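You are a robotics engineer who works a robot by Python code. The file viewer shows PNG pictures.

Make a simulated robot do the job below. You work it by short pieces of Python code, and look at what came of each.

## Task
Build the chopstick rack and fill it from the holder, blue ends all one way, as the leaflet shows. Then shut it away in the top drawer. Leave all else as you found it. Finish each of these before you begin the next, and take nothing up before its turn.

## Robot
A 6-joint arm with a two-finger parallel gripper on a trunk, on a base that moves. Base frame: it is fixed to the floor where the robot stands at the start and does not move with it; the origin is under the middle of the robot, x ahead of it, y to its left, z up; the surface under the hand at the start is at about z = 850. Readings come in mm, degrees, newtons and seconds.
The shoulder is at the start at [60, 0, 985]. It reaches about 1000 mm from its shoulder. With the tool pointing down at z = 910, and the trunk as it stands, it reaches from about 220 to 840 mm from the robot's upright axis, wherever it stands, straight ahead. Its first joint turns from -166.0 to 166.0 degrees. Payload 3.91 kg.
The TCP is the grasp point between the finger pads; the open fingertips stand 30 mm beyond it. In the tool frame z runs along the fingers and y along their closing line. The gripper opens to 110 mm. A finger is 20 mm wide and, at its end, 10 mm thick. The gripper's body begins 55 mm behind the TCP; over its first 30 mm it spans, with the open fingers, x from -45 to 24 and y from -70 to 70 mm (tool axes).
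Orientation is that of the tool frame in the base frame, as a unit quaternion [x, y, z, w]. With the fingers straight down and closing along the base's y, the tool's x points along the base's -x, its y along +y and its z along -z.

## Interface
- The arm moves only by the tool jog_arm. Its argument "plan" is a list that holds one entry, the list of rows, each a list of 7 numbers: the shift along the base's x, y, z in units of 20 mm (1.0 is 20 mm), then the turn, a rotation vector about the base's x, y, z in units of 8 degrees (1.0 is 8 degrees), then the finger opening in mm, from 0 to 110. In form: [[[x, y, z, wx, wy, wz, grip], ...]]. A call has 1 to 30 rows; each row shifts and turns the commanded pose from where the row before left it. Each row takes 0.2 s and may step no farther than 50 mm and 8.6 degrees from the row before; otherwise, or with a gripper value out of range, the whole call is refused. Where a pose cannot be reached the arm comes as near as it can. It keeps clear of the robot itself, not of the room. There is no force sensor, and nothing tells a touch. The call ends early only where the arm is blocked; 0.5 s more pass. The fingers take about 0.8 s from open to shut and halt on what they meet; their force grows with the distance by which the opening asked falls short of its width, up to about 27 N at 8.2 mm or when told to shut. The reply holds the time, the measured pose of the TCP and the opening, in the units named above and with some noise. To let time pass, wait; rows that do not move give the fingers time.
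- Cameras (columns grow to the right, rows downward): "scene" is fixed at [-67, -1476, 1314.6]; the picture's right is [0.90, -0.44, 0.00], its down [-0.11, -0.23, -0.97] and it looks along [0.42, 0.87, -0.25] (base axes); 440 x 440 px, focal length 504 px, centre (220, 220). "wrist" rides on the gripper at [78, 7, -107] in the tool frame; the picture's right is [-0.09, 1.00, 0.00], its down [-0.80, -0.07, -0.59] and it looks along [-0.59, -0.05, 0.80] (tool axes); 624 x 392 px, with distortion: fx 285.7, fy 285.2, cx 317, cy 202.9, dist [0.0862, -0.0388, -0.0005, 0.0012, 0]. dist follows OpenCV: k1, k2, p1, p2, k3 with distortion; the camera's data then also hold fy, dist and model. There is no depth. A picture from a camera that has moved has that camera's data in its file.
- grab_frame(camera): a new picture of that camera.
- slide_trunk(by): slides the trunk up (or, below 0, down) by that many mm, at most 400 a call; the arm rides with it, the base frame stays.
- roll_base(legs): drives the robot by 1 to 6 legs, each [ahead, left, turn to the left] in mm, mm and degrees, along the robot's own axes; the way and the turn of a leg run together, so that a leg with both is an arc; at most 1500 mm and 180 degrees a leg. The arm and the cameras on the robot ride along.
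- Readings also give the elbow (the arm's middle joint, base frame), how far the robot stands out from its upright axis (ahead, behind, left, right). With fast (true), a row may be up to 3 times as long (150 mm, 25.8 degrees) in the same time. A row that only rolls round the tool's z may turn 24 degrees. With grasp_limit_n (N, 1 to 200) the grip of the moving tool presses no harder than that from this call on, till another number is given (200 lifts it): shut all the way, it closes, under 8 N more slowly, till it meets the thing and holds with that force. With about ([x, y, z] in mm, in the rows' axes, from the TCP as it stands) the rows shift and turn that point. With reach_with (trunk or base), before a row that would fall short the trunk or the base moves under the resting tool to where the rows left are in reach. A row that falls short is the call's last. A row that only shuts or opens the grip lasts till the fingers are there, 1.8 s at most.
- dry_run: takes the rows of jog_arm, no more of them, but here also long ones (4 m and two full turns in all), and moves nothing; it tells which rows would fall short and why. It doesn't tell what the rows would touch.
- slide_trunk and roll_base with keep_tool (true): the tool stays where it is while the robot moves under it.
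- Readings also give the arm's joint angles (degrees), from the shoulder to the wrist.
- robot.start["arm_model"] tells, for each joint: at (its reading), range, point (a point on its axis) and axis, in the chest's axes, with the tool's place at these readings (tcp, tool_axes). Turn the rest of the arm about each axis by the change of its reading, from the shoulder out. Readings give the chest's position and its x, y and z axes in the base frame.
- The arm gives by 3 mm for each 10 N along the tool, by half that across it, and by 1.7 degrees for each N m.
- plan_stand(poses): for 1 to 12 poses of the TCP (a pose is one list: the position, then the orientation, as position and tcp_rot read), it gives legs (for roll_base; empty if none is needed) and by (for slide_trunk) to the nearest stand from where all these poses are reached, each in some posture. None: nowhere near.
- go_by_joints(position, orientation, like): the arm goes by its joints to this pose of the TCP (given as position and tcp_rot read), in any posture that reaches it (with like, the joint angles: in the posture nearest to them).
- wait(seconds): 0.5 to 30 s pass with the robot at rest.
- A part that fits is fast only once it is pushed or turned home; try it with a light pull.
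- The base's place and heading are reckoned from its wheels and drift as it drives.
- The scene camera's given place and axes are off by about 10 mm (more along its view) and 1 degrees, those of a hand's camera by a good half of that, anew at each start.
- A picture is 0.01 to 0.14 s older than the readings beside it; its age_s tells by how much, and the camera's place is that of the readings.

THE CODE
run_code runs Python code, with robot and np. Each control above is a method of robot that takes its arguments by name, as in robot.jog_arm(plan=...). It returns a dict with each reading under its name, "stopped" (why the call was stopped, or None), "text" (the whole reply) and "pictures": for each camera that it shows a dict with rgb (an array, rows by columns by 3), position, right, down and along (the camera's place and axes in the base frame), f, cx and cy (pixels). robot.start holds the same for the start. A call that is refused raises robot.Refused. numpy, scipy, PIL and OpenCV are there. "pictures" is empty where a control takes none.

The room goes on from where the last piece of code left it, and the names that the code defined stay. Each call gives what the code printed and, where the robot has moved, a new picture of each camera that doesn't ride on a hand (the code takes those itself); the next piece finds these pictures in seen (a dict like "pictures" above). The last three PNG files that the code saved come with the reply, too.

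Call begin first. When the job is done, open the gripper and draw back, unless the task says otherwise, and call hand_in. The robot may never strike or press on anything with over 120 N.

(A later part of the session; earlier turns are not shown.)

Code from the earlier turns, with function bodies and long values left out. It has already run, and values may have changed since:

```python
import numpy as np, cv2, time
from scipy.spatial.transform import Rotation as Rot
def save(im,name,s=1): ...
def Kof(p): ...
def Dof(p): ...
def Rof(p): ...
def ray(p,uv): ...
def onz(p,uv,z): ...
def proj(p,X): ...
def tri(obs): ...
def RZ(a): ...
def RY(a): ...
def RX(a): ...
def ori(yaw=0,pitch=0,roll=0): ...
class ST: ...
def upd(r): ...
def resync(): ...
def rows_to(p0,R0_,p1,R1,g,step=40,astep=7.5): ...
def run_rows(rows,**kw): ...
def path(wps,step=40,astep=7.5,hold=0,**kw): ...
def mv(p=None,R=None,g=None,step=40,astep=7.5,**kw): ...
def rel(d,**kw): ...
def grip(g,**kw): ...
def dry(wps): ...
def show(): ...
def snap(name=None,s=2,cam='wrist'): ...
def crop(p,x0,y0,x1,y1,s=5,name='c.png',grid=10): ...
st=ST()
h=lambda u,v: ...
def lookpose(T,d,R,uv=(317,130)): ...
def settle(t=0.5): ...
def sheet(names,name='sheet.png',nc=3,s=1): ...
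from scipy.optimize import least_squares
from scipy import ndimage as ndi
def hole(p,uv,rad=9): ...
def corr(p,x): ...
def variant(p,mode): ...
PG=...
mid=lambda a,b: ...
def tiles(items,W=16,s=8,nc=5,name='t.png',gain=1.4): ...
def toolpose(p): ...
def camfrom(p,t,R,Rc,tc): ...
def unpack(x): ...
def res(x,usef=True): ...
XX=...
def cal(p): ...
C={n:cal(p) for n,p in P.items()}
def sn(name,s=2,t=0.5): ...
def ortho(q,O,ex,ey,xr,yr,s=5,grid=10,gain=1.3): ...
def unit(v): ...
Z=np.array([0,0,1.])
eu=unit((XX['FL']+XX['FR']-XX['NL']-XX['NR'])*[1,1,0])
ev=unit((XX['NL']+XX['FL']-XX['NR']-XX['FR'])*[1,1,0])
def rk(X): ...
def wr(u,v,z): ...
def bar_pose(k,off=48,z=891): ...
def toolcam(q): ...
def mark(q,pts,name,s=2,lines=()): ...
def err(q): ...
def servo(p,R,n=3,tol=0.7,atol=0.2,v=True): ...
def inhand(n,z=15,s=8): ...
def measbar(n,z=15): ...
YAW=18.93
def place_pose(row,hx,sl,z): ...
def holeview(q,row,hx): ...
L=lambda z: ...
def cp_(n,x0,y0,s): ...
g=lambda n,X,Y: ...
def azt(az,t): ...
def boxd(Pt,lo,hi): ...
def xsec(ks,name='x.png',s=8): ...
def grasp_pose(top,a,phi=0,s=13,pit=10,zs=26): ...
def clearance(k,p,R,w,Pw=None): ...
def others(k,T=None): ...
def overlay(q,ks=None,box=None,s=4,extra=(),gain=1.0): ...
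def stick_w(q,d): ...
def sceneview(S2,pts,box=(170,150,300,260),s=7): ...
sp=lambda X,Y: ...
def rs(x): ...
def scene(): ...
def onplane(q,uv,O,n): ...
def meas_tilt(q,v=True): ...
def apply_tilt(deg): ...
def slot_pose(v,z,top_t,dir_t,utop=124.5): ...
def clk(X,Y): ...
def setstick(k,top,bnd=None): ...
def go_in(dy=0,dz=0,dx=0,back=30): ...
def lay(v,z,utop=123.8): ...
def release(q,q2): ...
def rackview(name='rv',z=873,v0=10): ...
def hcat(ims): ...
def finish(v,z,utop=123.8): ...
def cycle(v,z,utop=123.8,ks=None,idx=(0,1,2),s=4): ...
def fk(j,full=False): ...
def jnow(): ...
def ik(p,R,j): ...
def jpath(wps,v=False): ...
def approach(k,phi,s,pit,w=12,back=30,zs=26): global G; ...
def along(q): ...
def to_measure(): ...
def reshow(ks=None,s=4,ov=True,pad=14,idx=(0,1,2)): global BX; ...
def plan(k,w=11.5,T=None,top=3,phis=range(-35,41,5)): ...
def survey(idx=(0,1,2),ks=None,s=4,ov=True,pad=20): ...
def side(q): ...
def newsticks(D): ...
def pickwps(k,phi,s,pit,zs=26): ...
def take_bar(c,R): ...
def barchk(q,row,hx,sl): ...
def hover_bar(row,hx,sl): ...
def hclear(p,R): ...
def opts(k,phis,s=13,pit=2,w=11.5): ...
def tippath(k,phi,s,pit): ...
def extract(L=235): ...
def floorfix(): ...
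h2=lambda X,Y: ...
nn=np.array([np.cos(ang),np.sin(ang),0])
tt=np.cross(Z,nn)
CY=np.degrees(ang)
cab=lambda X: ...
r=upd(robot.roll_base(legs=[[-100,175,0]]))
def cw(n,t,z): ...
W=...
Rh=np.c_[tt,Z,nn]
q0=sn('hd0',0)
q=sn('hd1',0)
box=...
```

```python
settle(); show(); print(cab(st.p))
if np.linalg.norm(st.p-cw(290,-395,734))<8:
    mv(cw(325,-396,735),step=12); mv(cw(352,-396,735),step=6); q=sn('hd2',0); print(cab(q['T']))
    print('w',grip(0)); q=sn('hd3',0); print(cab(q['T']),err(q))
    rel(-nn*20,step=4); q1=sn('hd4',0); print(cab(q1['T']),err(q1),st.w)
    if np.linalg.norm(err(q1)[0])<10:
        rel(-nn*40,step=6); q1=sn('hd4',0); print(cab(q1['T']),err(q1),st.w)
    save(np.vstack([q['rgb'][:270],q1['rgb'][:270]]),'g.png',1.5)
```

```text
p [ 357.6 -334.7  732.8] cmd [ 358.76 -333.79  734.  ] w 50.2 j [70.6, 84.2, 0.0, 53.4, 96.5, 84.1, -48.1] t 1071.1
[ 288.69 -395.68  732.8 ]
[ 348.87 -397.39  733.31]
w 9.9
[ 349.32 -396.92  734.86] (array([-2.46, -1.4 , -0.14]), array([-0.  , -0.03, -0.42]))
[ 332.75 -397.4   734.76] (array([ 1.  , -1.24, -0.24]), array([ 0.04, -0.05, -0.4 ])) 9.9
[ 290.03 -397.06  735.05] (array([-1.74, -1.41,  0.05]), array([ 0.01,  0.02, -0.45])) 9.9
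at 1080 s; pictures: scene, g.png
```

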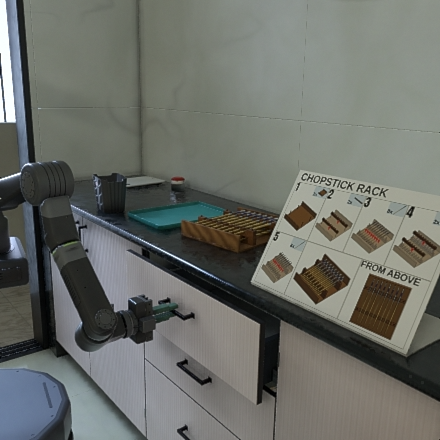

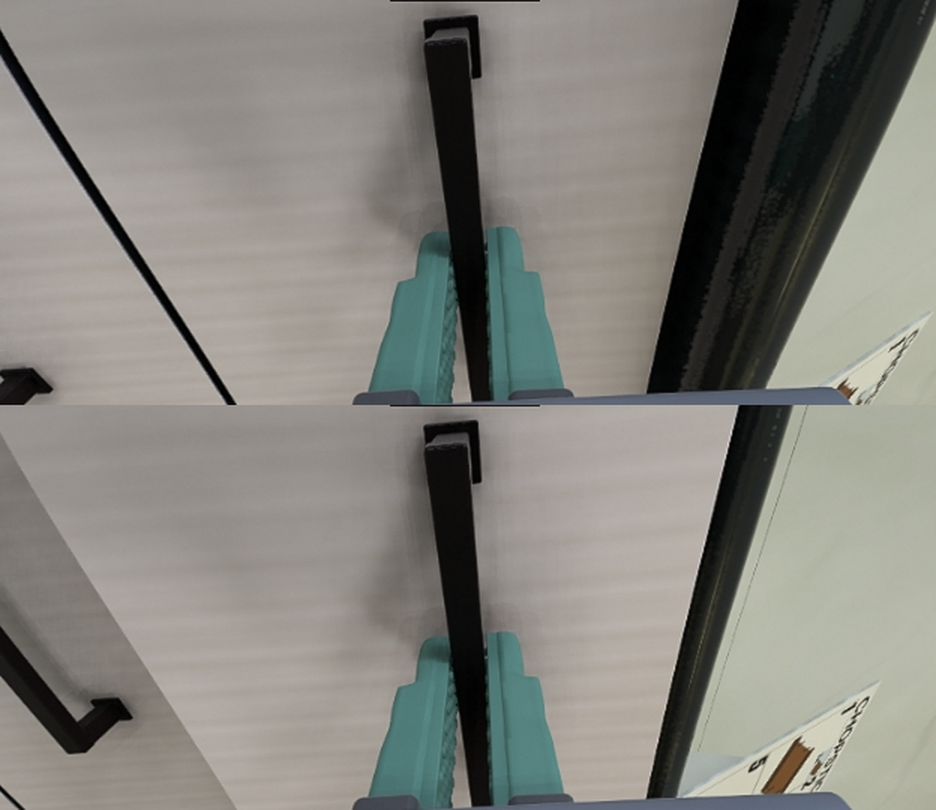

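```python
def hrow(q):
    g=q['rgb'][:,296:304].astype(float).mean((1,2)); return int(np.argmax(g[:60]<45)), int(np.argmax(q['rgb'][:80,286:289].astype(float).mean((1,2))<45))
print(hrow(C['hd4']))
for d in [50,50,50,40,25,25,15,15,15,15,15,15,12,12]:
    ok=rel(-nn*d,step=10 if d>20 else 5); q=sn('hd5',0); e=cab(err(q)[0]); print(round(349.3-cab(q['T'])[0]),e,st.w,hrow(q))
    if not ok or e[0]>2.5 or abs(e[1])>6 or st.w<8 or abs(hrow(q)[0]-hrow(C['hd4'])[0])>3: break
save(q['rgb'][:270],'g.png',1.5); show()
```

```text
(0, 0)
110 [-2.22 -0.05 -0.55] 9.9 (0, 0)
158 [-0.77 -0.42 -0.78] 9.9 (0, 0)
210 [-2.42  0.41 -0.18] 9.9 (0, 0)
250 [-2.35 -0.02 -0.51] 9.9 (0, 0)
274 [-1.92  0.41 -0.12] 9.9 (0, 0)
299 [-2.18 -0.33 -0.84] 9.9 (0, 0)
314 [-1.86  1.11 -1.19] 9.9 (0, 0)
329 [-1.5  -0.3  -0.08] 9.9 (0, 0)
344 [-1.5  -0.28  0.48] 9.9 (0, 0)
360 [-2.38  0.28 -0.31] 9.9 (0, 0)
374 [-1.21 -0.33 -0.62] 9.9 (0, 0)
389 [-1.84  0.11  0.29] 9.9 (0, 0)
401 [-1.37 -0.61 -0.56] 9.9 (0, 0)
413 [-2.13  0.43  0.57] 9.9 (0, 0)
p [  11.5 -399.9  735.3] cmd [  13.16 -400.61  735.  ] w 9.9 j [101.7, 87.4, 0.0, 42.6, 74.9, 107.1, -42.4] t 1101.4
at 1101 s; pictures: scene, g.png
```

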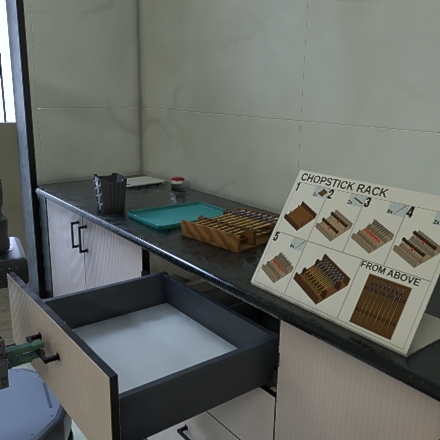

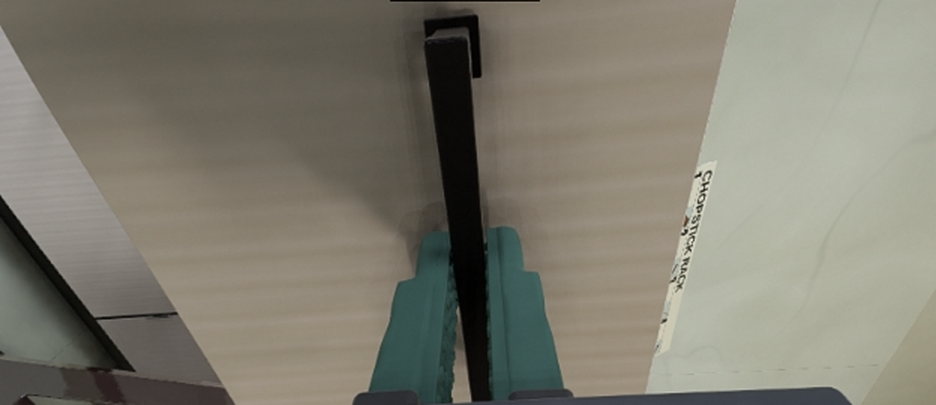

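```python
W=[(cw(-110,-396,735),Rh),(cw(-110,-380,900),Rh),(cw(-40,-340,1000),ori(CY,40)),(cw(170,-380,1020),ori(CY,-5))]
print(jpath(W,True),dry(W))
grip(50); mv(*W[0],step=10); mv(*W[1],step=25); path(W[2:],step=30,astep=6); grip(110)
q=sn('in0',0)
W=[(cw(190,-330,1000),ori(CY-90,-5))]; print(jpath(W)); path(W,astep=6); q2=sn('in1',0)
save(np.vstack([q['rgb'][:280],q2['rgb'][:280]]),'g.png',2); show()
```

```text
[105.  89.  38.  73. 111. -40.] 0.0
   [106.  69.  51.  75. 113. -34.] 0.0
   [  91.   38.   70.   39.   84. -110.] 0.0
   [ 53.  41.  60.  -5.  81. -63.] 0.0
err 0.0 min|j5| 73 j4 -5..75 j6 -110..-34 maxstep 8 every row is in reach
err 0.0 min|j5| 79 j4 -4..2 j6 -56..27 maxstep 7
p [ 247.4 -290.2 1000.3] cmd [ 248.37 -288.64 1000.  ] w 110.0 j [51.9, 38.3, 0.0, 67.5, 2.1, 78.4, 26.4] t 1118.4
at 1118 s; pictures: scene, g.png
```

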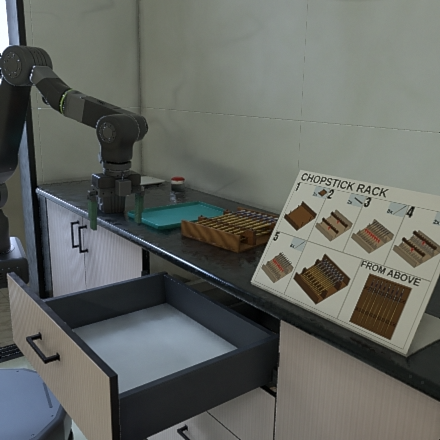

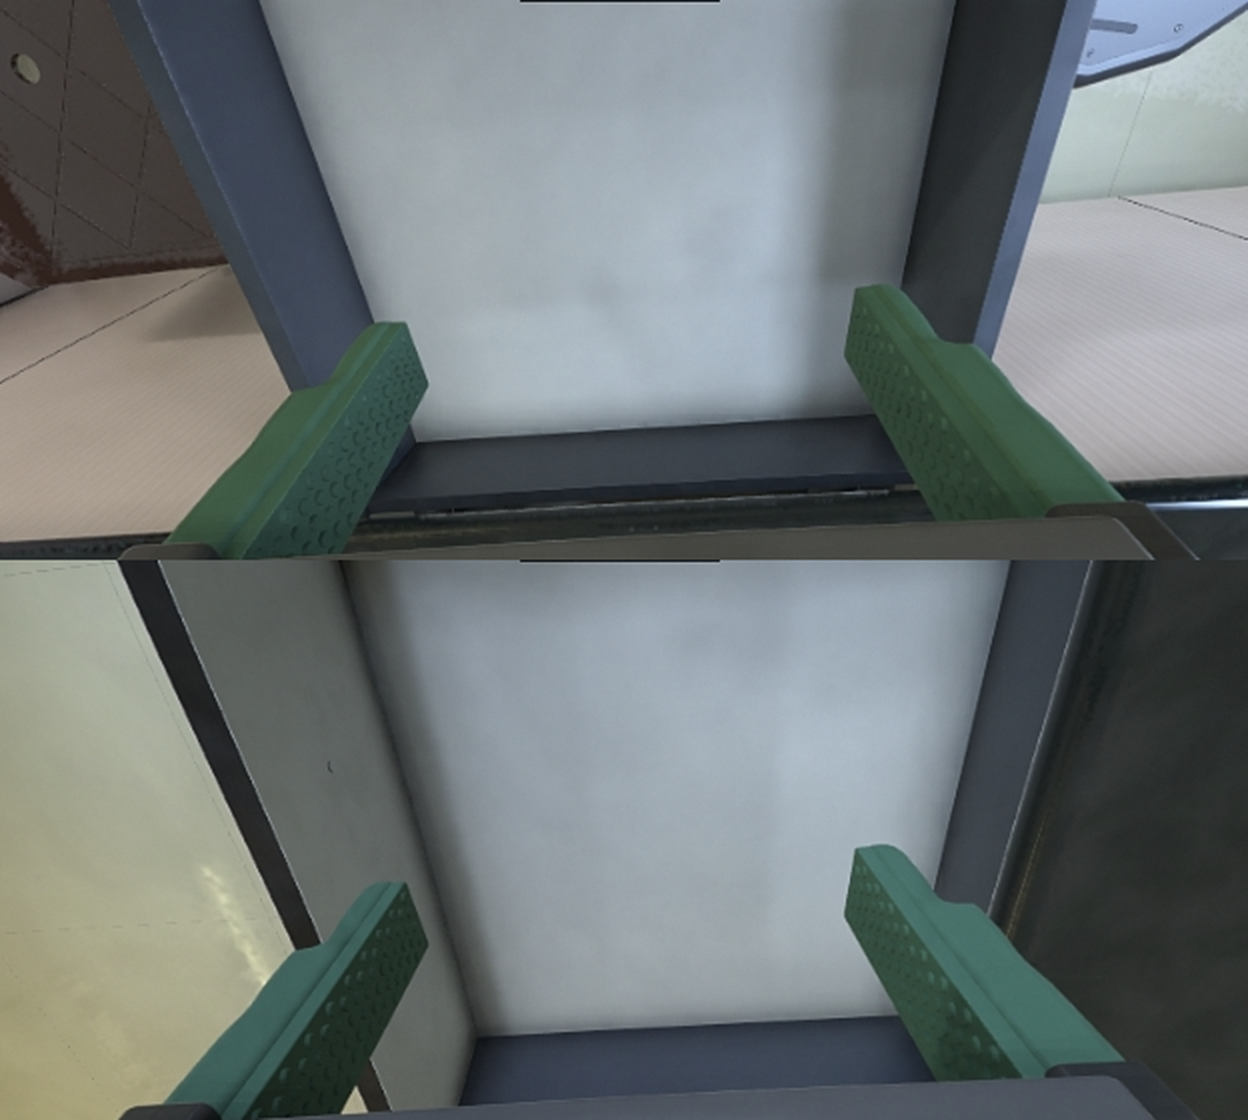

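```python
a,b=C['in0'],C['in1']
for z in (620,630,640,650,660,670):
    print(z,'right edge t',[cab(onz(x,uv,z))[1].round(1) for x,uv in ((a,h(320,175)),(a,h(415,442)),(b,h2(478,1036)),(b,h2(898,1016)))],'back n',[cab(onz(x,uv,z))[0].round(1) for x,uv in ((a,h(415,442)),(a,h(876,414)),(b,h2(1008,562)),(b,h2(938,895)))])
mv(cw(150,-250,930),ori(CY-45,0),step=25); q3=sn('in2',0); save(q3['rgb'][:280],'g.png',2)
```

```text
620 right edge t [np.float64(-641.6), np.float64(-643.1), np.float64(-640.9), np.float64(-645.2)] back n [np.float64(445.1), np.float64(446.9), np.float64(442.7), np.float64(448.1)]
630 right edge t [np.float64(-636.3), np.float64(-637.8), np.float64(-633.2), np.float64(-637.4)] back n [np.float64(438.3), np.float64(440.1), np.float64(437.6), np.float64(442.9)]
640 right edge t [np.float64(-631.0), np.float64(-632.5), np.float64(-625.5), np.float64(-629.6)] back n [np.float64(431.6), np.float64(433.4), np.float64(432.5), np.float64(437.7)]
650 right edge t [np.float64(-625.7), np.float64(-627.1), np.float64(-617.7), np.float64(-621.8)] back n [np.float64(424.9), np.float64(426.6), np.float64(427.5), np.float64(432.5)]
660 right edge t [np.float64(-620.4), np.float64(-621.8), np.float64(-610.0), np.float64(-614.0)] back n [np.float64(418.1), np.float64(419.8), np.float64(422.4), np.float64(427.3)]
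670 right edge t [np.float64(-615.1), np.float64(-616.5), np.float64(-602.3), np.float64(-606.2)] back n [np.float64(411.4), np.float64(413.0), np.float64(417.3), np.float64(422.1)]
at 1121 s; pictures: scene, g.png
```

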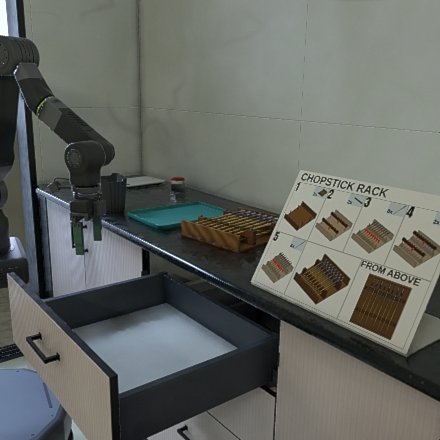

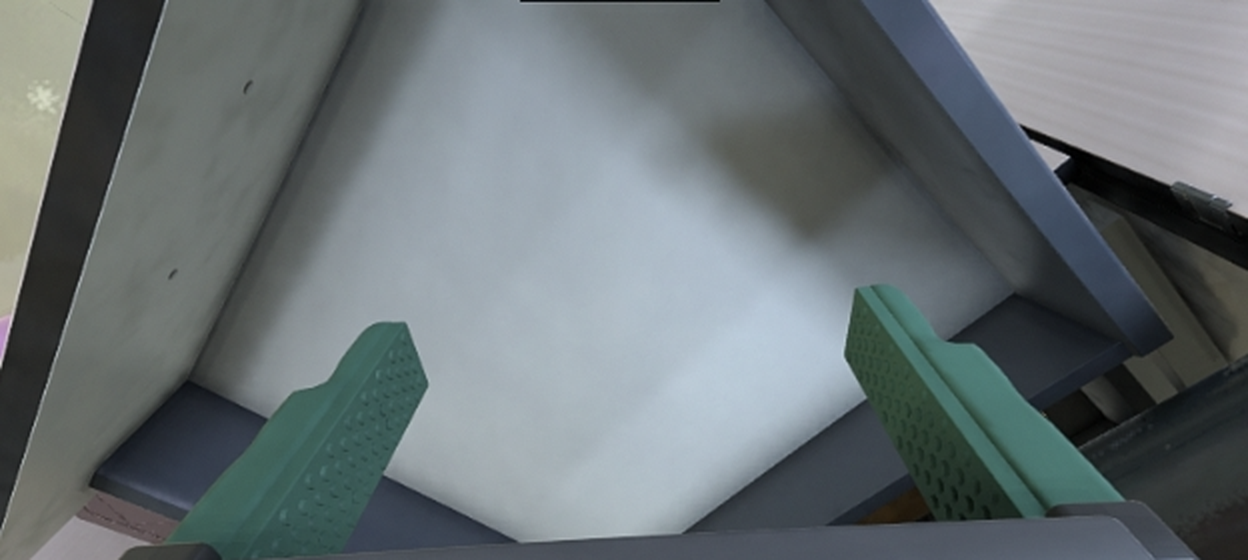

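```python
c3=C['in2']
eo=[(a,'R',[(260,0),(320,175),(415,442)]),(a,'B',[(415,442),(876,414)]),(a,'L',[(955,0),(903,285)]),
(b,'R',[(478,476),(898,456)]),(b,'B',[(1008,2),(938,335)]),(b,'F',[(343,2),(478,476)]),
(c3,'R',[(190,380),(265,416),(385,474),(518,541)]),(c3,'B',[(1015,293),(950,340),(866,400),(686,532)]),(c3,'L',[(767,0),(1015,293)]),(c3,'F',[(362,0),(190,380)])]
def rs(x):
    out=[]
    for q,k,pts in eo:
        for uv in pts:
            n_,t_,_=cab(onz(q,h(*uv),x[0])); n2=n_+x[5]*(t_+395); t2=t_-x[5]*(n_-200)
            out.append(dict(R=t2-x[1],L=t2-x[2],B=n2-x[3],F=n2-x[4])[k])
    return out
s_=least_squares(rs,[625,-640,-150,440,0,0]); print(s_.x,np.degrees(s_.x[5]),s_.fun.round(1),np.sqrt(np.diag(np.linalg.inv(s_.jac.T@s_.jac)))[0])
print('front top',[cab(onz(x,uv,z)).round(0) for z in (810,) for x,uv in ((b,h2(160,562)),(b,h2(318,940)),(c3,h(163,0)),(c3,h(0,535)))])
print('counter edge',[cab(onz(x,uv,840)).round(0) for x,uv in ((b,h2(1094,562)),(b,h2(1000,900)),(a,h(640,505)))])
```

```text
[ 634.93 -632.48 -159.7   437.47    0.57   -0.  ] -0.25815442195222443 [ 0.7 -1.3 -1.6 -1.4 -1.7 -0.6  1.6  2.2 -0.1 -2.9  3.3  1.3  0.3 -0.3  0.2  0.8 -0.6  0.3  0.7  0.5  1.3  0.2 -1.2 -2.6  1. ] 1.0484462565582022
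front top [array([  -0., -238.,  810.]), array([  -3., -417.,  810.]), array([  -2., -294.,  810.]), array([  -2., -613.,  810.])]
counter edge [array([ 362., -268.,  840.]), array([ 364., -404.,  840.]), array([ 358., -393.,  840.])]
at 1121 s; pictures: none, as the robot has not moved
```

```python
Rg=ori(YAW+90,0); pg=wr(-131,0,891)
Rd=ori(CY,0); pd=cw(185,-278,633+40)
W=[(cw(330,-250,1010),ori(50,0)),(pg+[0,0,90],Rg),(pg,Rg),(pg+[0,0,50],Rg),(cw(330,-278,941),ori(70,0)),(cw(185,-278,941),Rd),(pd,Rd)]
print(jpath(W,True),dry(W))
st.g=12; path(W[:2],step=30,astep=6); mv(pg+[0,0,50],step=12); q=servo(pg+[0,0,50],Rg,2,0.8,0.25); q=sn('rw0',0)
mark(q,[XX[k] for k in PG],'g.png',2,lines=[(wr(u,-122,901.5),wr(u,122,901.5)) for u in (-134,-128)])
save(ortho(q,wr(0,0,901.5),ev,eu,(-85,75),(-150,-90),7,gain=1.5),'o.png')
```

```text
[ 34.  36.  70.  -0.  74. -84.] 0.0
   [  24.   58.   35.   -0.   87. -134.] 0.0
   [  24.   62.   42.   -0.   76. -134.] 0.0
   [  24.   60.   39.   -0.   82. -134.] 0.0
   [  36.   43.   71.   -0.   67. -106.] 0.0
   [ 48.  35.  85.  -0.  60. -59.] 0.0
   [ 49.  64.  87.  -0.  29. -59.] 0.0
err 0.0 min|j5| 29 j4 -0..-0 j6 -134..-22 maxstep 7 every row is in reach
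  servo [0.81 2.93 1.19] [-0.41  0.13 -0.  ]
  servo [ 0.08  1.46 -0.55] [-0.04 -0.12  0.1 ]
  dev [-0.5  -3.79 -1.35] 0.48 
  servo [-0.46  0.6   0.66] [-0.   -0.17  0.08]
at 1131 s; pictures: scene, g.png, o.png
```

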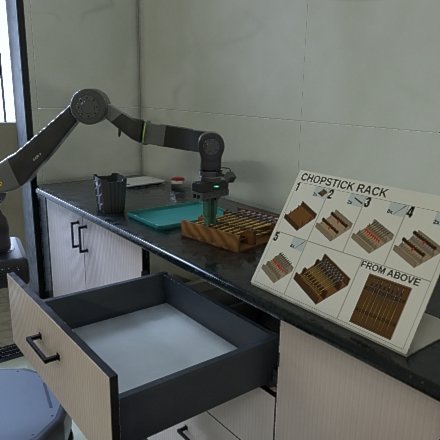

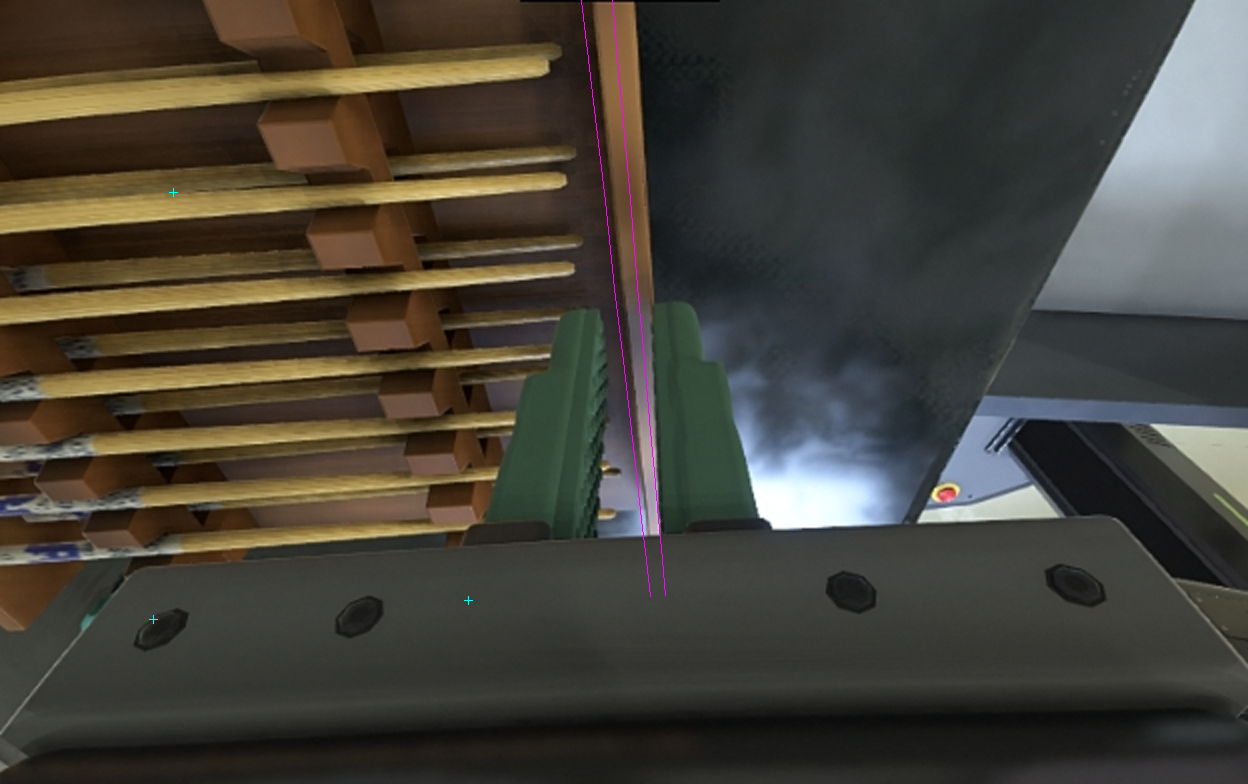

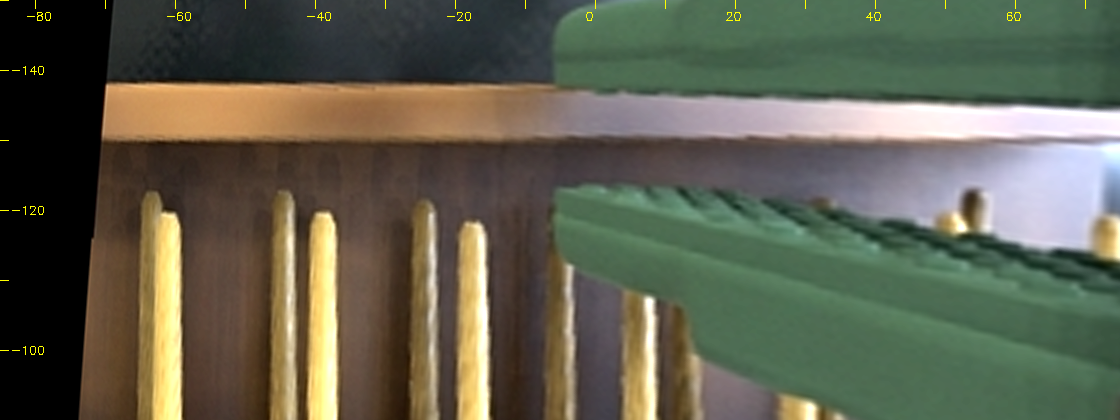

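```python
pg=wr(-134.4,-1.9,891); st.g=13
mv(st.cp+(pg+[0,0,46]-q['T']),step=5); q=sn('rw1',0); print(rk(q['T']))
o1=ortho(q,wr(0,0,901.5),ev,eu,(-85,75),(-150,-100),6,gain=1.5)
mv(st.cp+(pg+[0,0,30]-q['T'])*[0.6,0.6,1],step=3); q2=sn('rw2',0); print(rk(q2['T']),st.w)
o2=ortho(q2,wr(0,0,901.5),ev,eu,(-85,75),(-150,-100),6,gain=1.5)
save(np.vstack([o1,o2]),'o.png'); crop(q2,220,60,400,270,4,'g.png')
```

```text
[-134.59   -1.32  937.12]
[-135.15   -0.51  921.9 ] 12.8
at 1135 s; pictures: scene, o.png, g.png
```

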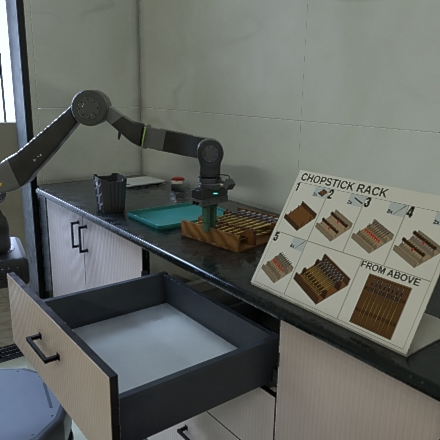

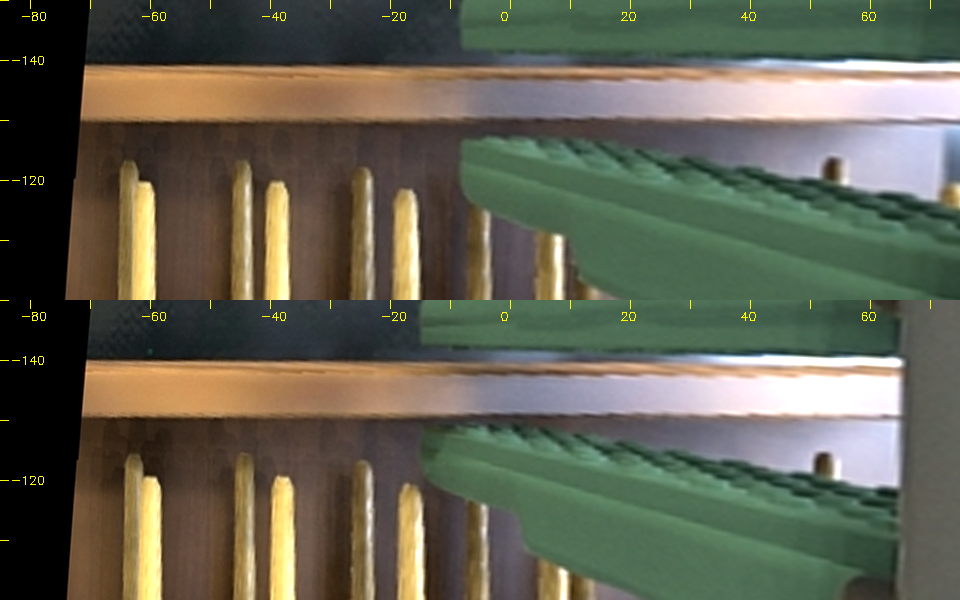

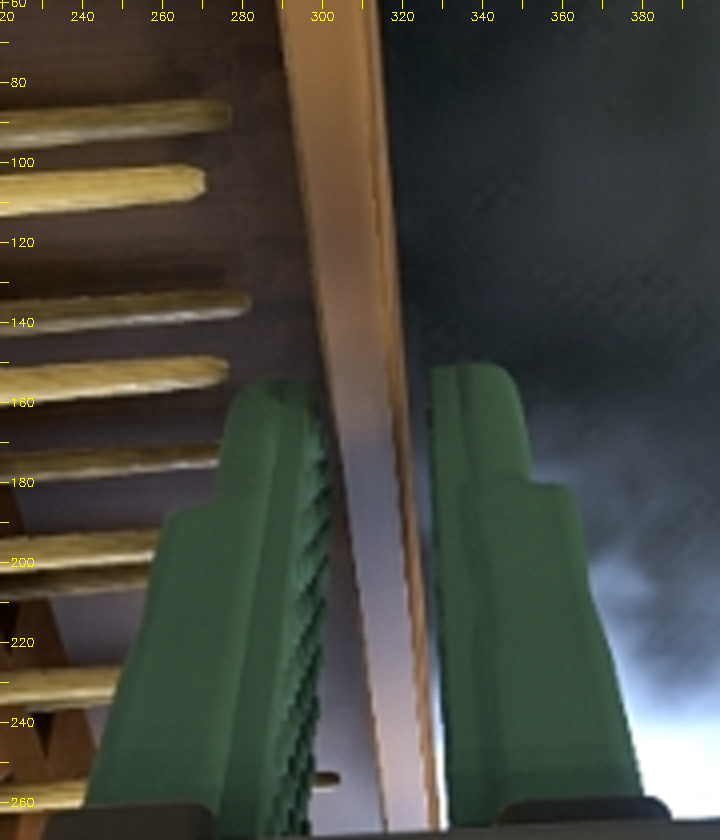

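```python
rel(-ev*0.8+[0,0,-15],step=2.5); q3=sn('rw3',0); print(rk(q3['T']))
rel([0,0,891.3-q3['T'][2]],step=2.5); q4=sn('rw4',0); print(rk(q4['T']),err(q4))
save(np.vstack([q3['rgb'][:270,:420],q4['rgb'][:270,:420]]),'g.png',2.2)
```

```text
dev [-2.59 -3.52 -1.39] 0.56 
[-134.65   -1.39  905.83]
[-134.81   -2.18  891.58] (array([-0.87, -3.22, -0.89]), array([ 0.44,  0.11, -0.21]))
at 1139 s; pictures: scene, g.png
```

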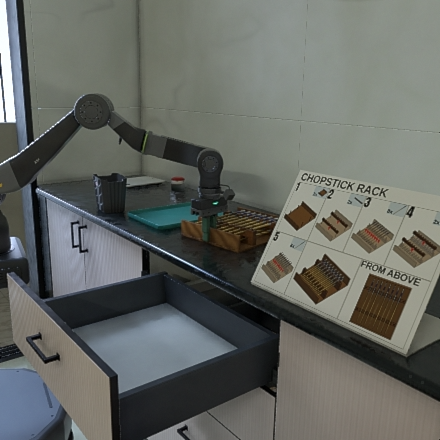

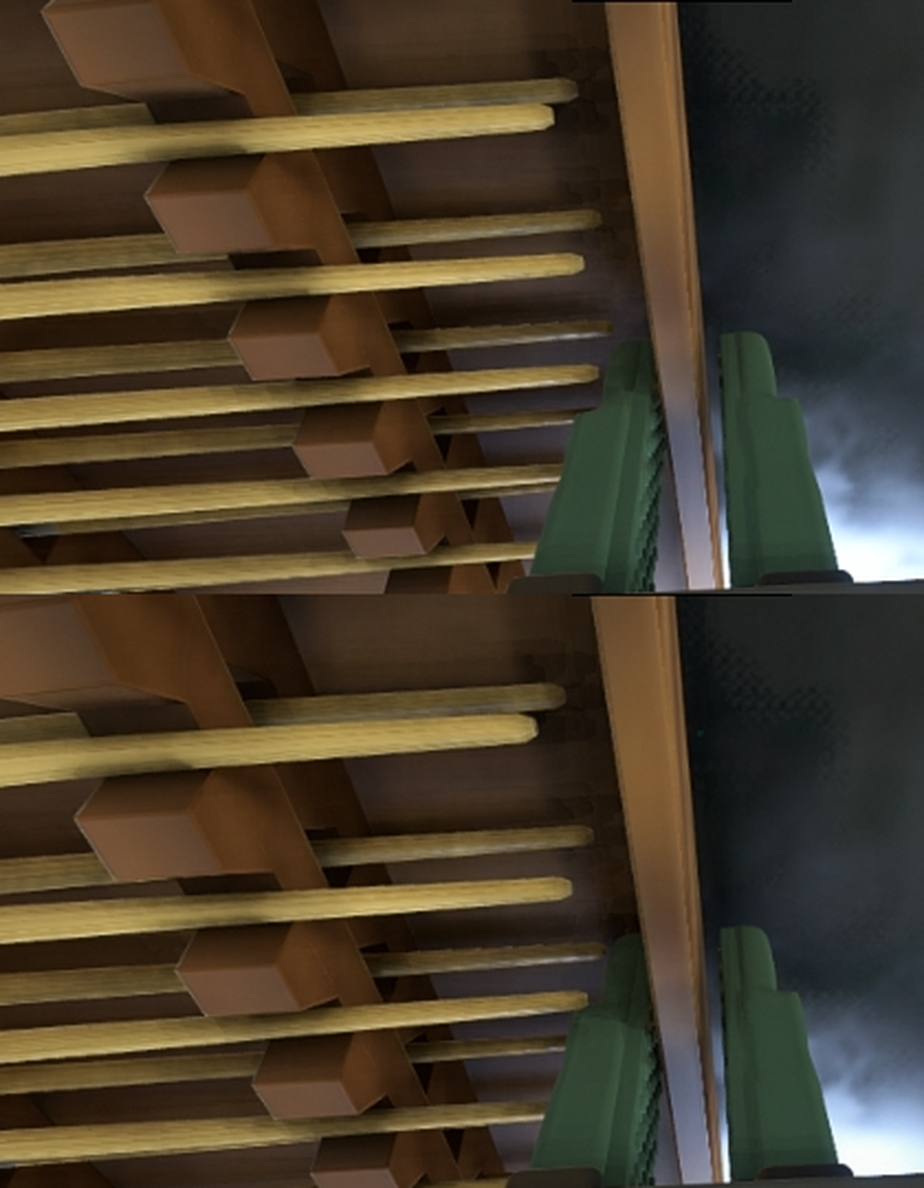

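```python
print(grip(0)); q0=sn('lf0',0); print(rk(q0['T']),err(q0),st.w); S0=scene()
rel([0,0,10],step=1.5); q1=sn('lf1',0); print(rk(q1['T']),err(q1),st.w)
rel([0,0,12],step=2); q2=sn('lf2',0,1.0); print(rk(q2['T']),err(q2),st.w); S1=scene()
save(np.vstack([q0['rgb'][:270,:420],q2['rgb'][:270,:420]]),'g.png',2)
save(hcat([x['rgb'][185:265,170:290] for x in (S0,S1)]),'sc.png',6)
```

```text
8.0
[-134.46   -2.67  891.54] (array([-0.39, -3.57, -0.92]), array([ 0.48,  0.03, -0.23])) 7.7
  dev [-1.19 -2.52 -3.17] 1.36 
[-134.55   -1.86  899.47] (array([-0.74, -2.83, -3.  ]), array([ 0.05,  1.22, -0.15])) 7.7
[-135.18   -2.14  913.3 ] (array([-1.24, -3.31, -1.16]), array([ 0.36,  0.25, -0.07])) 7.8
at 1145 s; pictures: scene, g.png, sc.png
```

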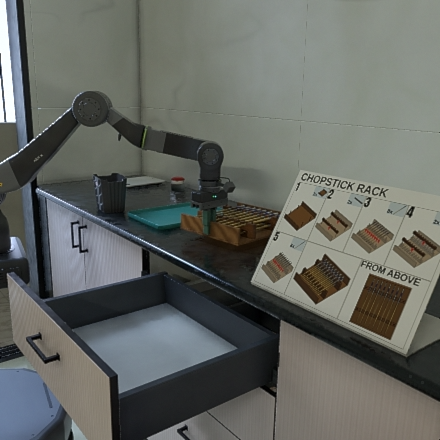

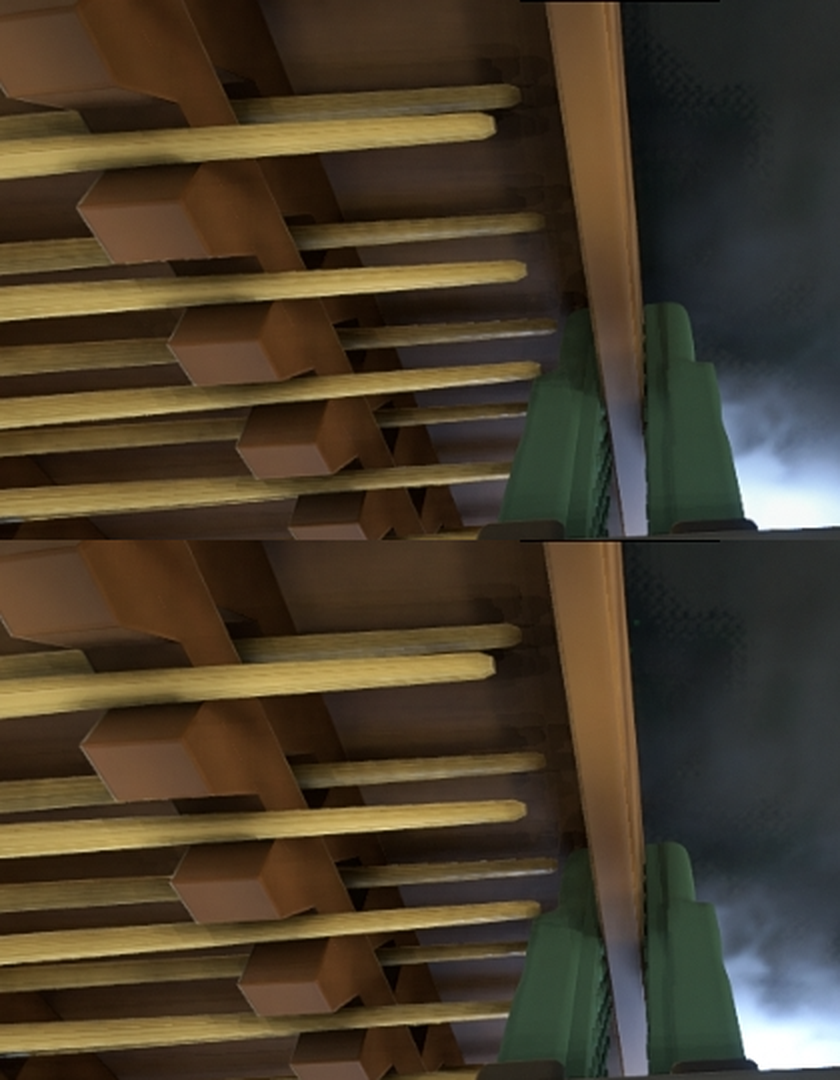

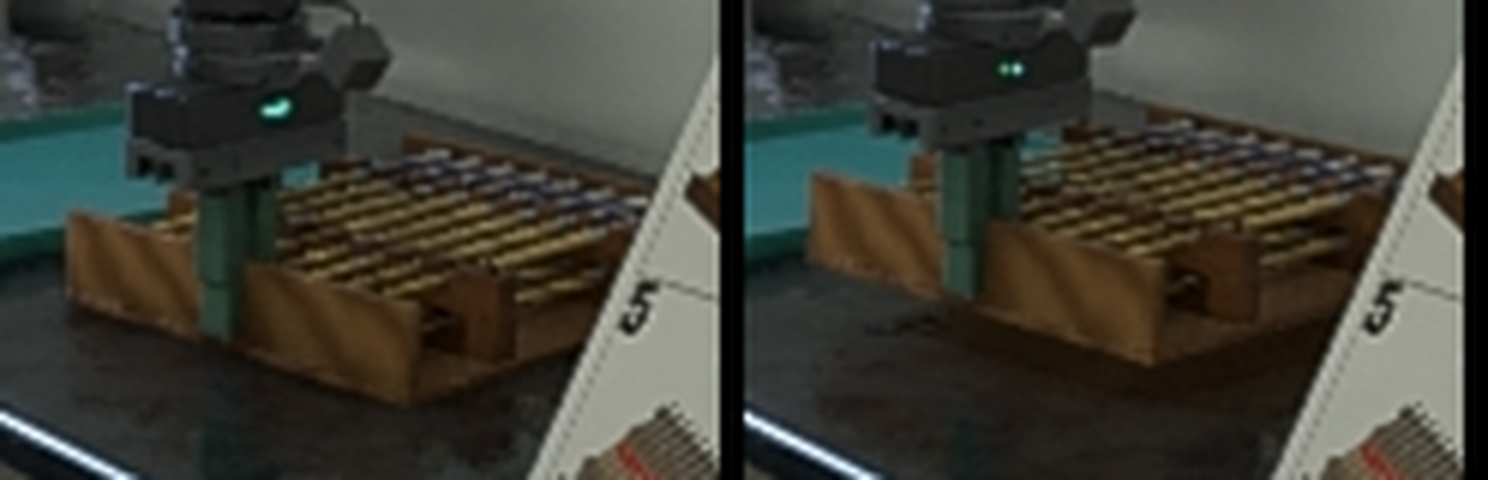

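```python
def smooth(p1,R1=None,step=12,astep=3):
    p0,R0_=st.cp.copy(),st.cR.copy(); p1=np.array(p1,float); R1=R0_ if R1 is None else R1
    rv=Rot.from_matrix(R1@R0_.T).as_rotvec(); n=int(np.ceil(1.5*max(np.linalg.norm(p1-p0)/step,np.degrees(np.linalg.norm(rv))/astep)))+1
    nseg=-(-n//30); m=-(-n//nseg)
    for sgi in range(nseg):
        wps=[]
        for i in range(1,m+1):
            s=(sgi+(1-np.cos(np.pi*i/m))/2)/nseg; wps.append((p0+(p1-p0)*s,Rot.from_rotvec(rv*s).as_matrix()@R0_))
        if not path(wps,step=45,astep=8): return False
    return True
st.cp=st.cp+np.array([-1.0,-3.0,-1.0])
smooth(st.cp*[1,1,0]+[0,0,938],step=5)
smooth(cw(185,-278,938)); q=sn('cr0',0); print(st.w)
smooth(cw(185,-278,938),Rd); q=sn('cr1',0); print(st.w,cab(q['T']),err(q))
save(np.vstack([C['cr0']['rgb'][:270],q['rgb'][:270]]),'g.png',1.6)
```

```text
8.1
8.1 [ 185.76 -277.13  938.88] (array([0.58, 1.  , 0.88]), array([ 0.04, -0.47, -0.09]))
at 1170 s; pictures: scene, g.png
```

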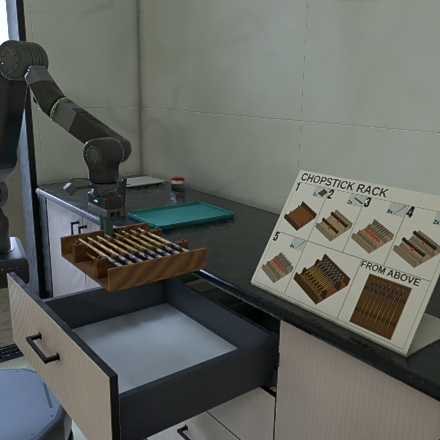

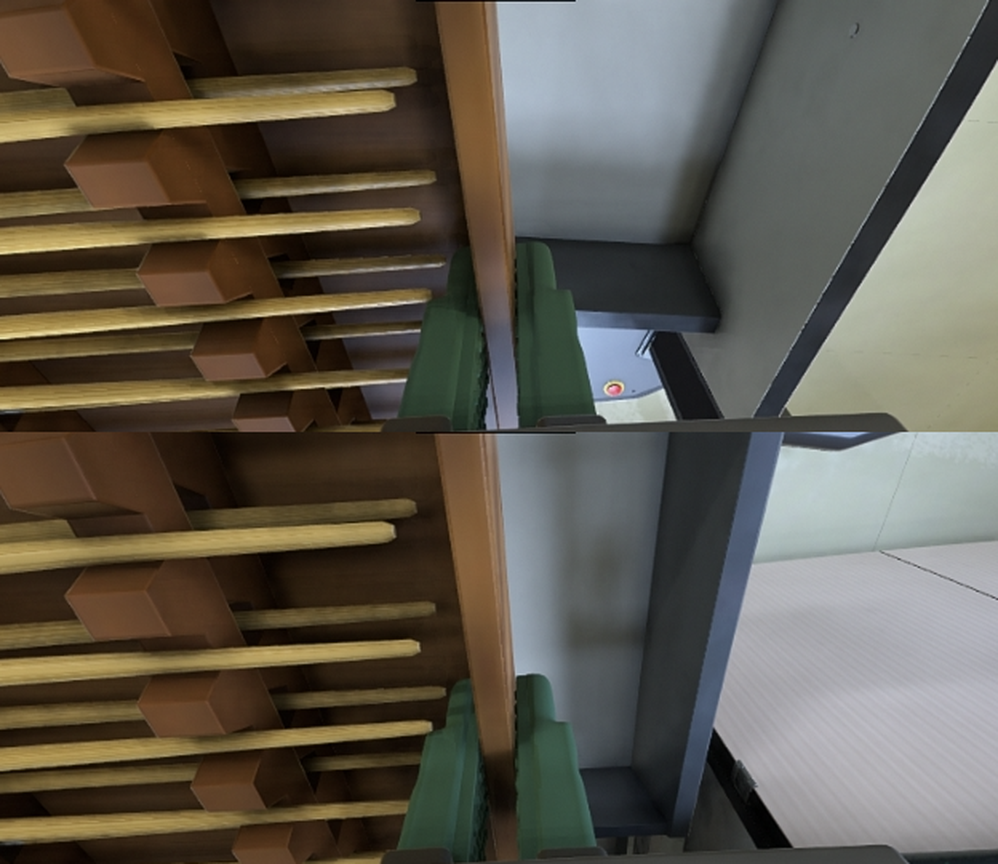

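```python
smooth(cw(185,-278,800),step=10); qa=sn('cr2',0); print(st.w,cab(qa['T']))
smooth(cw(185,-278,720),step=8); qb=sn('cr3',0); print(st.w,cab(qb['T']))
save(np.vstack([qa['rgb'][:270],qb['rgb'][:270]]),'g.png',1.6)
for z in (625,635,645):
    ims=[ortho(x,cw(0,0,z),tt,nn,(-200,-120),(130,330),3,grid=0,gain=1).astype(float).mean(2) for x in (C['cr1'],qa,qb)]
    print(z,[round(-200+np.argmin(np.gradient(ndi.gaussian_filter1d(i[150:450].mean(0),1.5)))/3,1) for i in ims])
```

```text
8.1 [ 185.53 -277.32  801.29]
8.1 [ 185.99 -277.26  720.07]
625 [np.float64(-156.7), np.float64(-155.3), np.float64(-154.0)]
635 [np.float64(-159.3), np.float64(-159.7), np.float64(-160.0)]
645 [np.float64(-162.0), np.float64(-163.7), np.float64(-166.0)]
at 1179 s; pictures: scene, g.png
```

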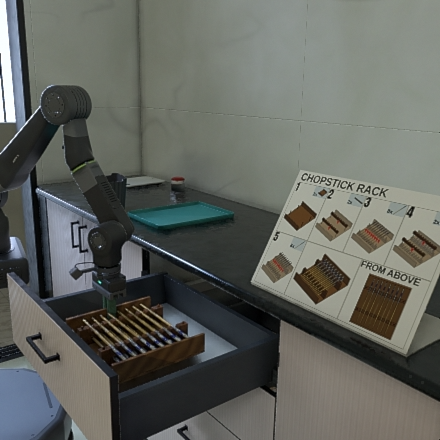

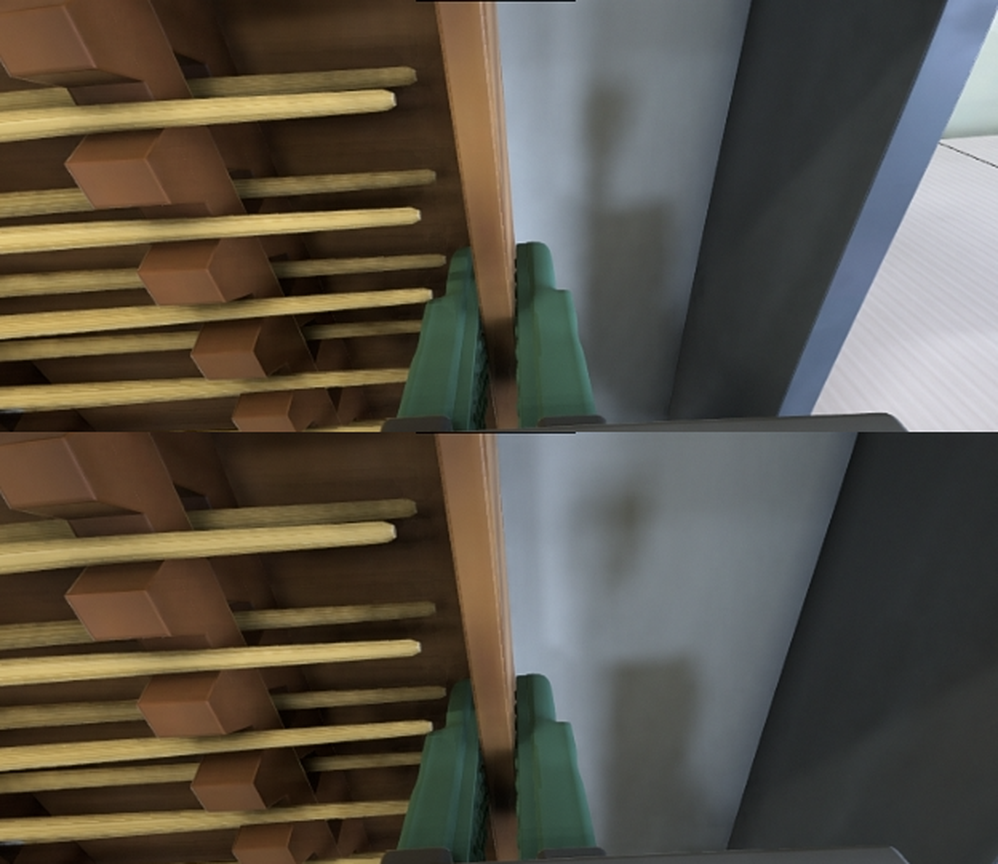

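```python
smooth(cw(185,-278,686),step=4); ref=sn('lo0',0); print(cab(ref['T']),err(ref))
def imshift(q,r):
    f=lambda x:cv2.cvtColor(x['rgb'][20:240,20:200],cv2.COLOR_RGB2GRAY).astype(np.float32)
    return np.round(cv2.phaseCorrelate(f(r),f(q))[0],2)
for z in (682,679,677,675,673.5,672.5):
    mv(cw(185,-278,z),step=1); q=sn('lo1',0); e=err(q); print(z,q['T'][2].round(1),e[0],e[1],st.w,imshift(q,ref))
    if e[0][2]>2.5: break
save(q['rgb'][:270],'g.png',1.6)
```

```text
[ 185.13 -277.05  686.89] (array([-0.05,  0.96,  0.89]), array([ 0.05, -0.49, -0.08]))
682 683.0 [1.01 1.9  1.  ] [ 0.02 -0.51 -0.05] 8.1 [0.01 0.49]
679 679.9 [1.04 0.73 0.88] [-0.21 -0.42 -0.13] 8.0 [-0.2   0.72]
677 678.0 [0.31 0.5  1.01] [-0.31 -0.33 -0.2 ] 7.8 [-0.29  1.07]
675 677.8 [0.33 0.36 2.82] [-0.3  -0.35 -0.2 ] 7.8 [-0.31  1.12]
at 1189 s; pictures: scene, g.png
```

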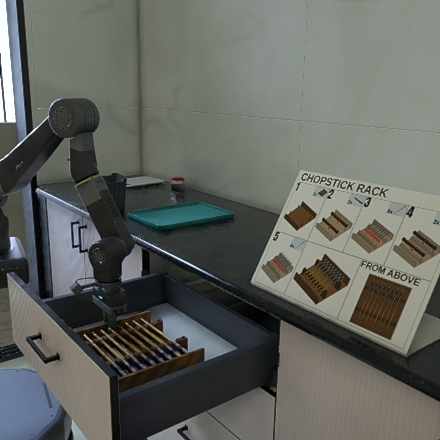

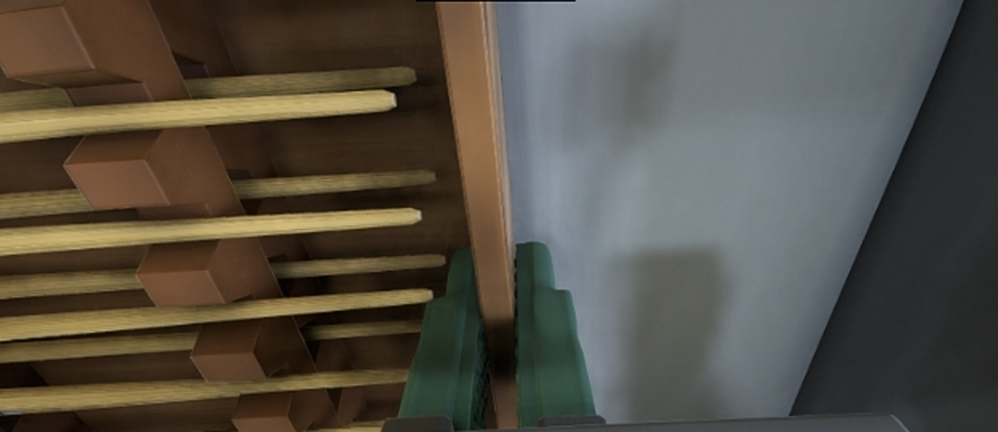

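```python
mv(cw(185,-278,676.5),step=1); print(grip(12)); q0=sn('op0',0); print(cab(q0['T']))
rel([0,0,48],step=3); q1=sn('op1',0)
rel([0,0,110],step=15)
R_=ori(CY,-8); T_=cw(185,-409,680); W=[(lookpose(T_,300,R_,(317,120)),R_)]; print(W[0][0],cab(W[0][0]),jpath(W))
mv(*W[0],g=110,step=20); q=sn('dv0',2)
save(np.hstack([q0['rgb'][:270,100:400],q1['rgb'][:270,100:400]]),'g.png',2)
```

```text
11.8
[ 186.38 -277.32  676.79]
[ 256.15 -364.69  857.72] [ 183.42 -406.16  857.72] err 0.0 min|j5| 51 j4 -8..-2 j6 -60..-59 maxstep 7
at 1199 s; pictures: scene, dv0.png, g.png
```

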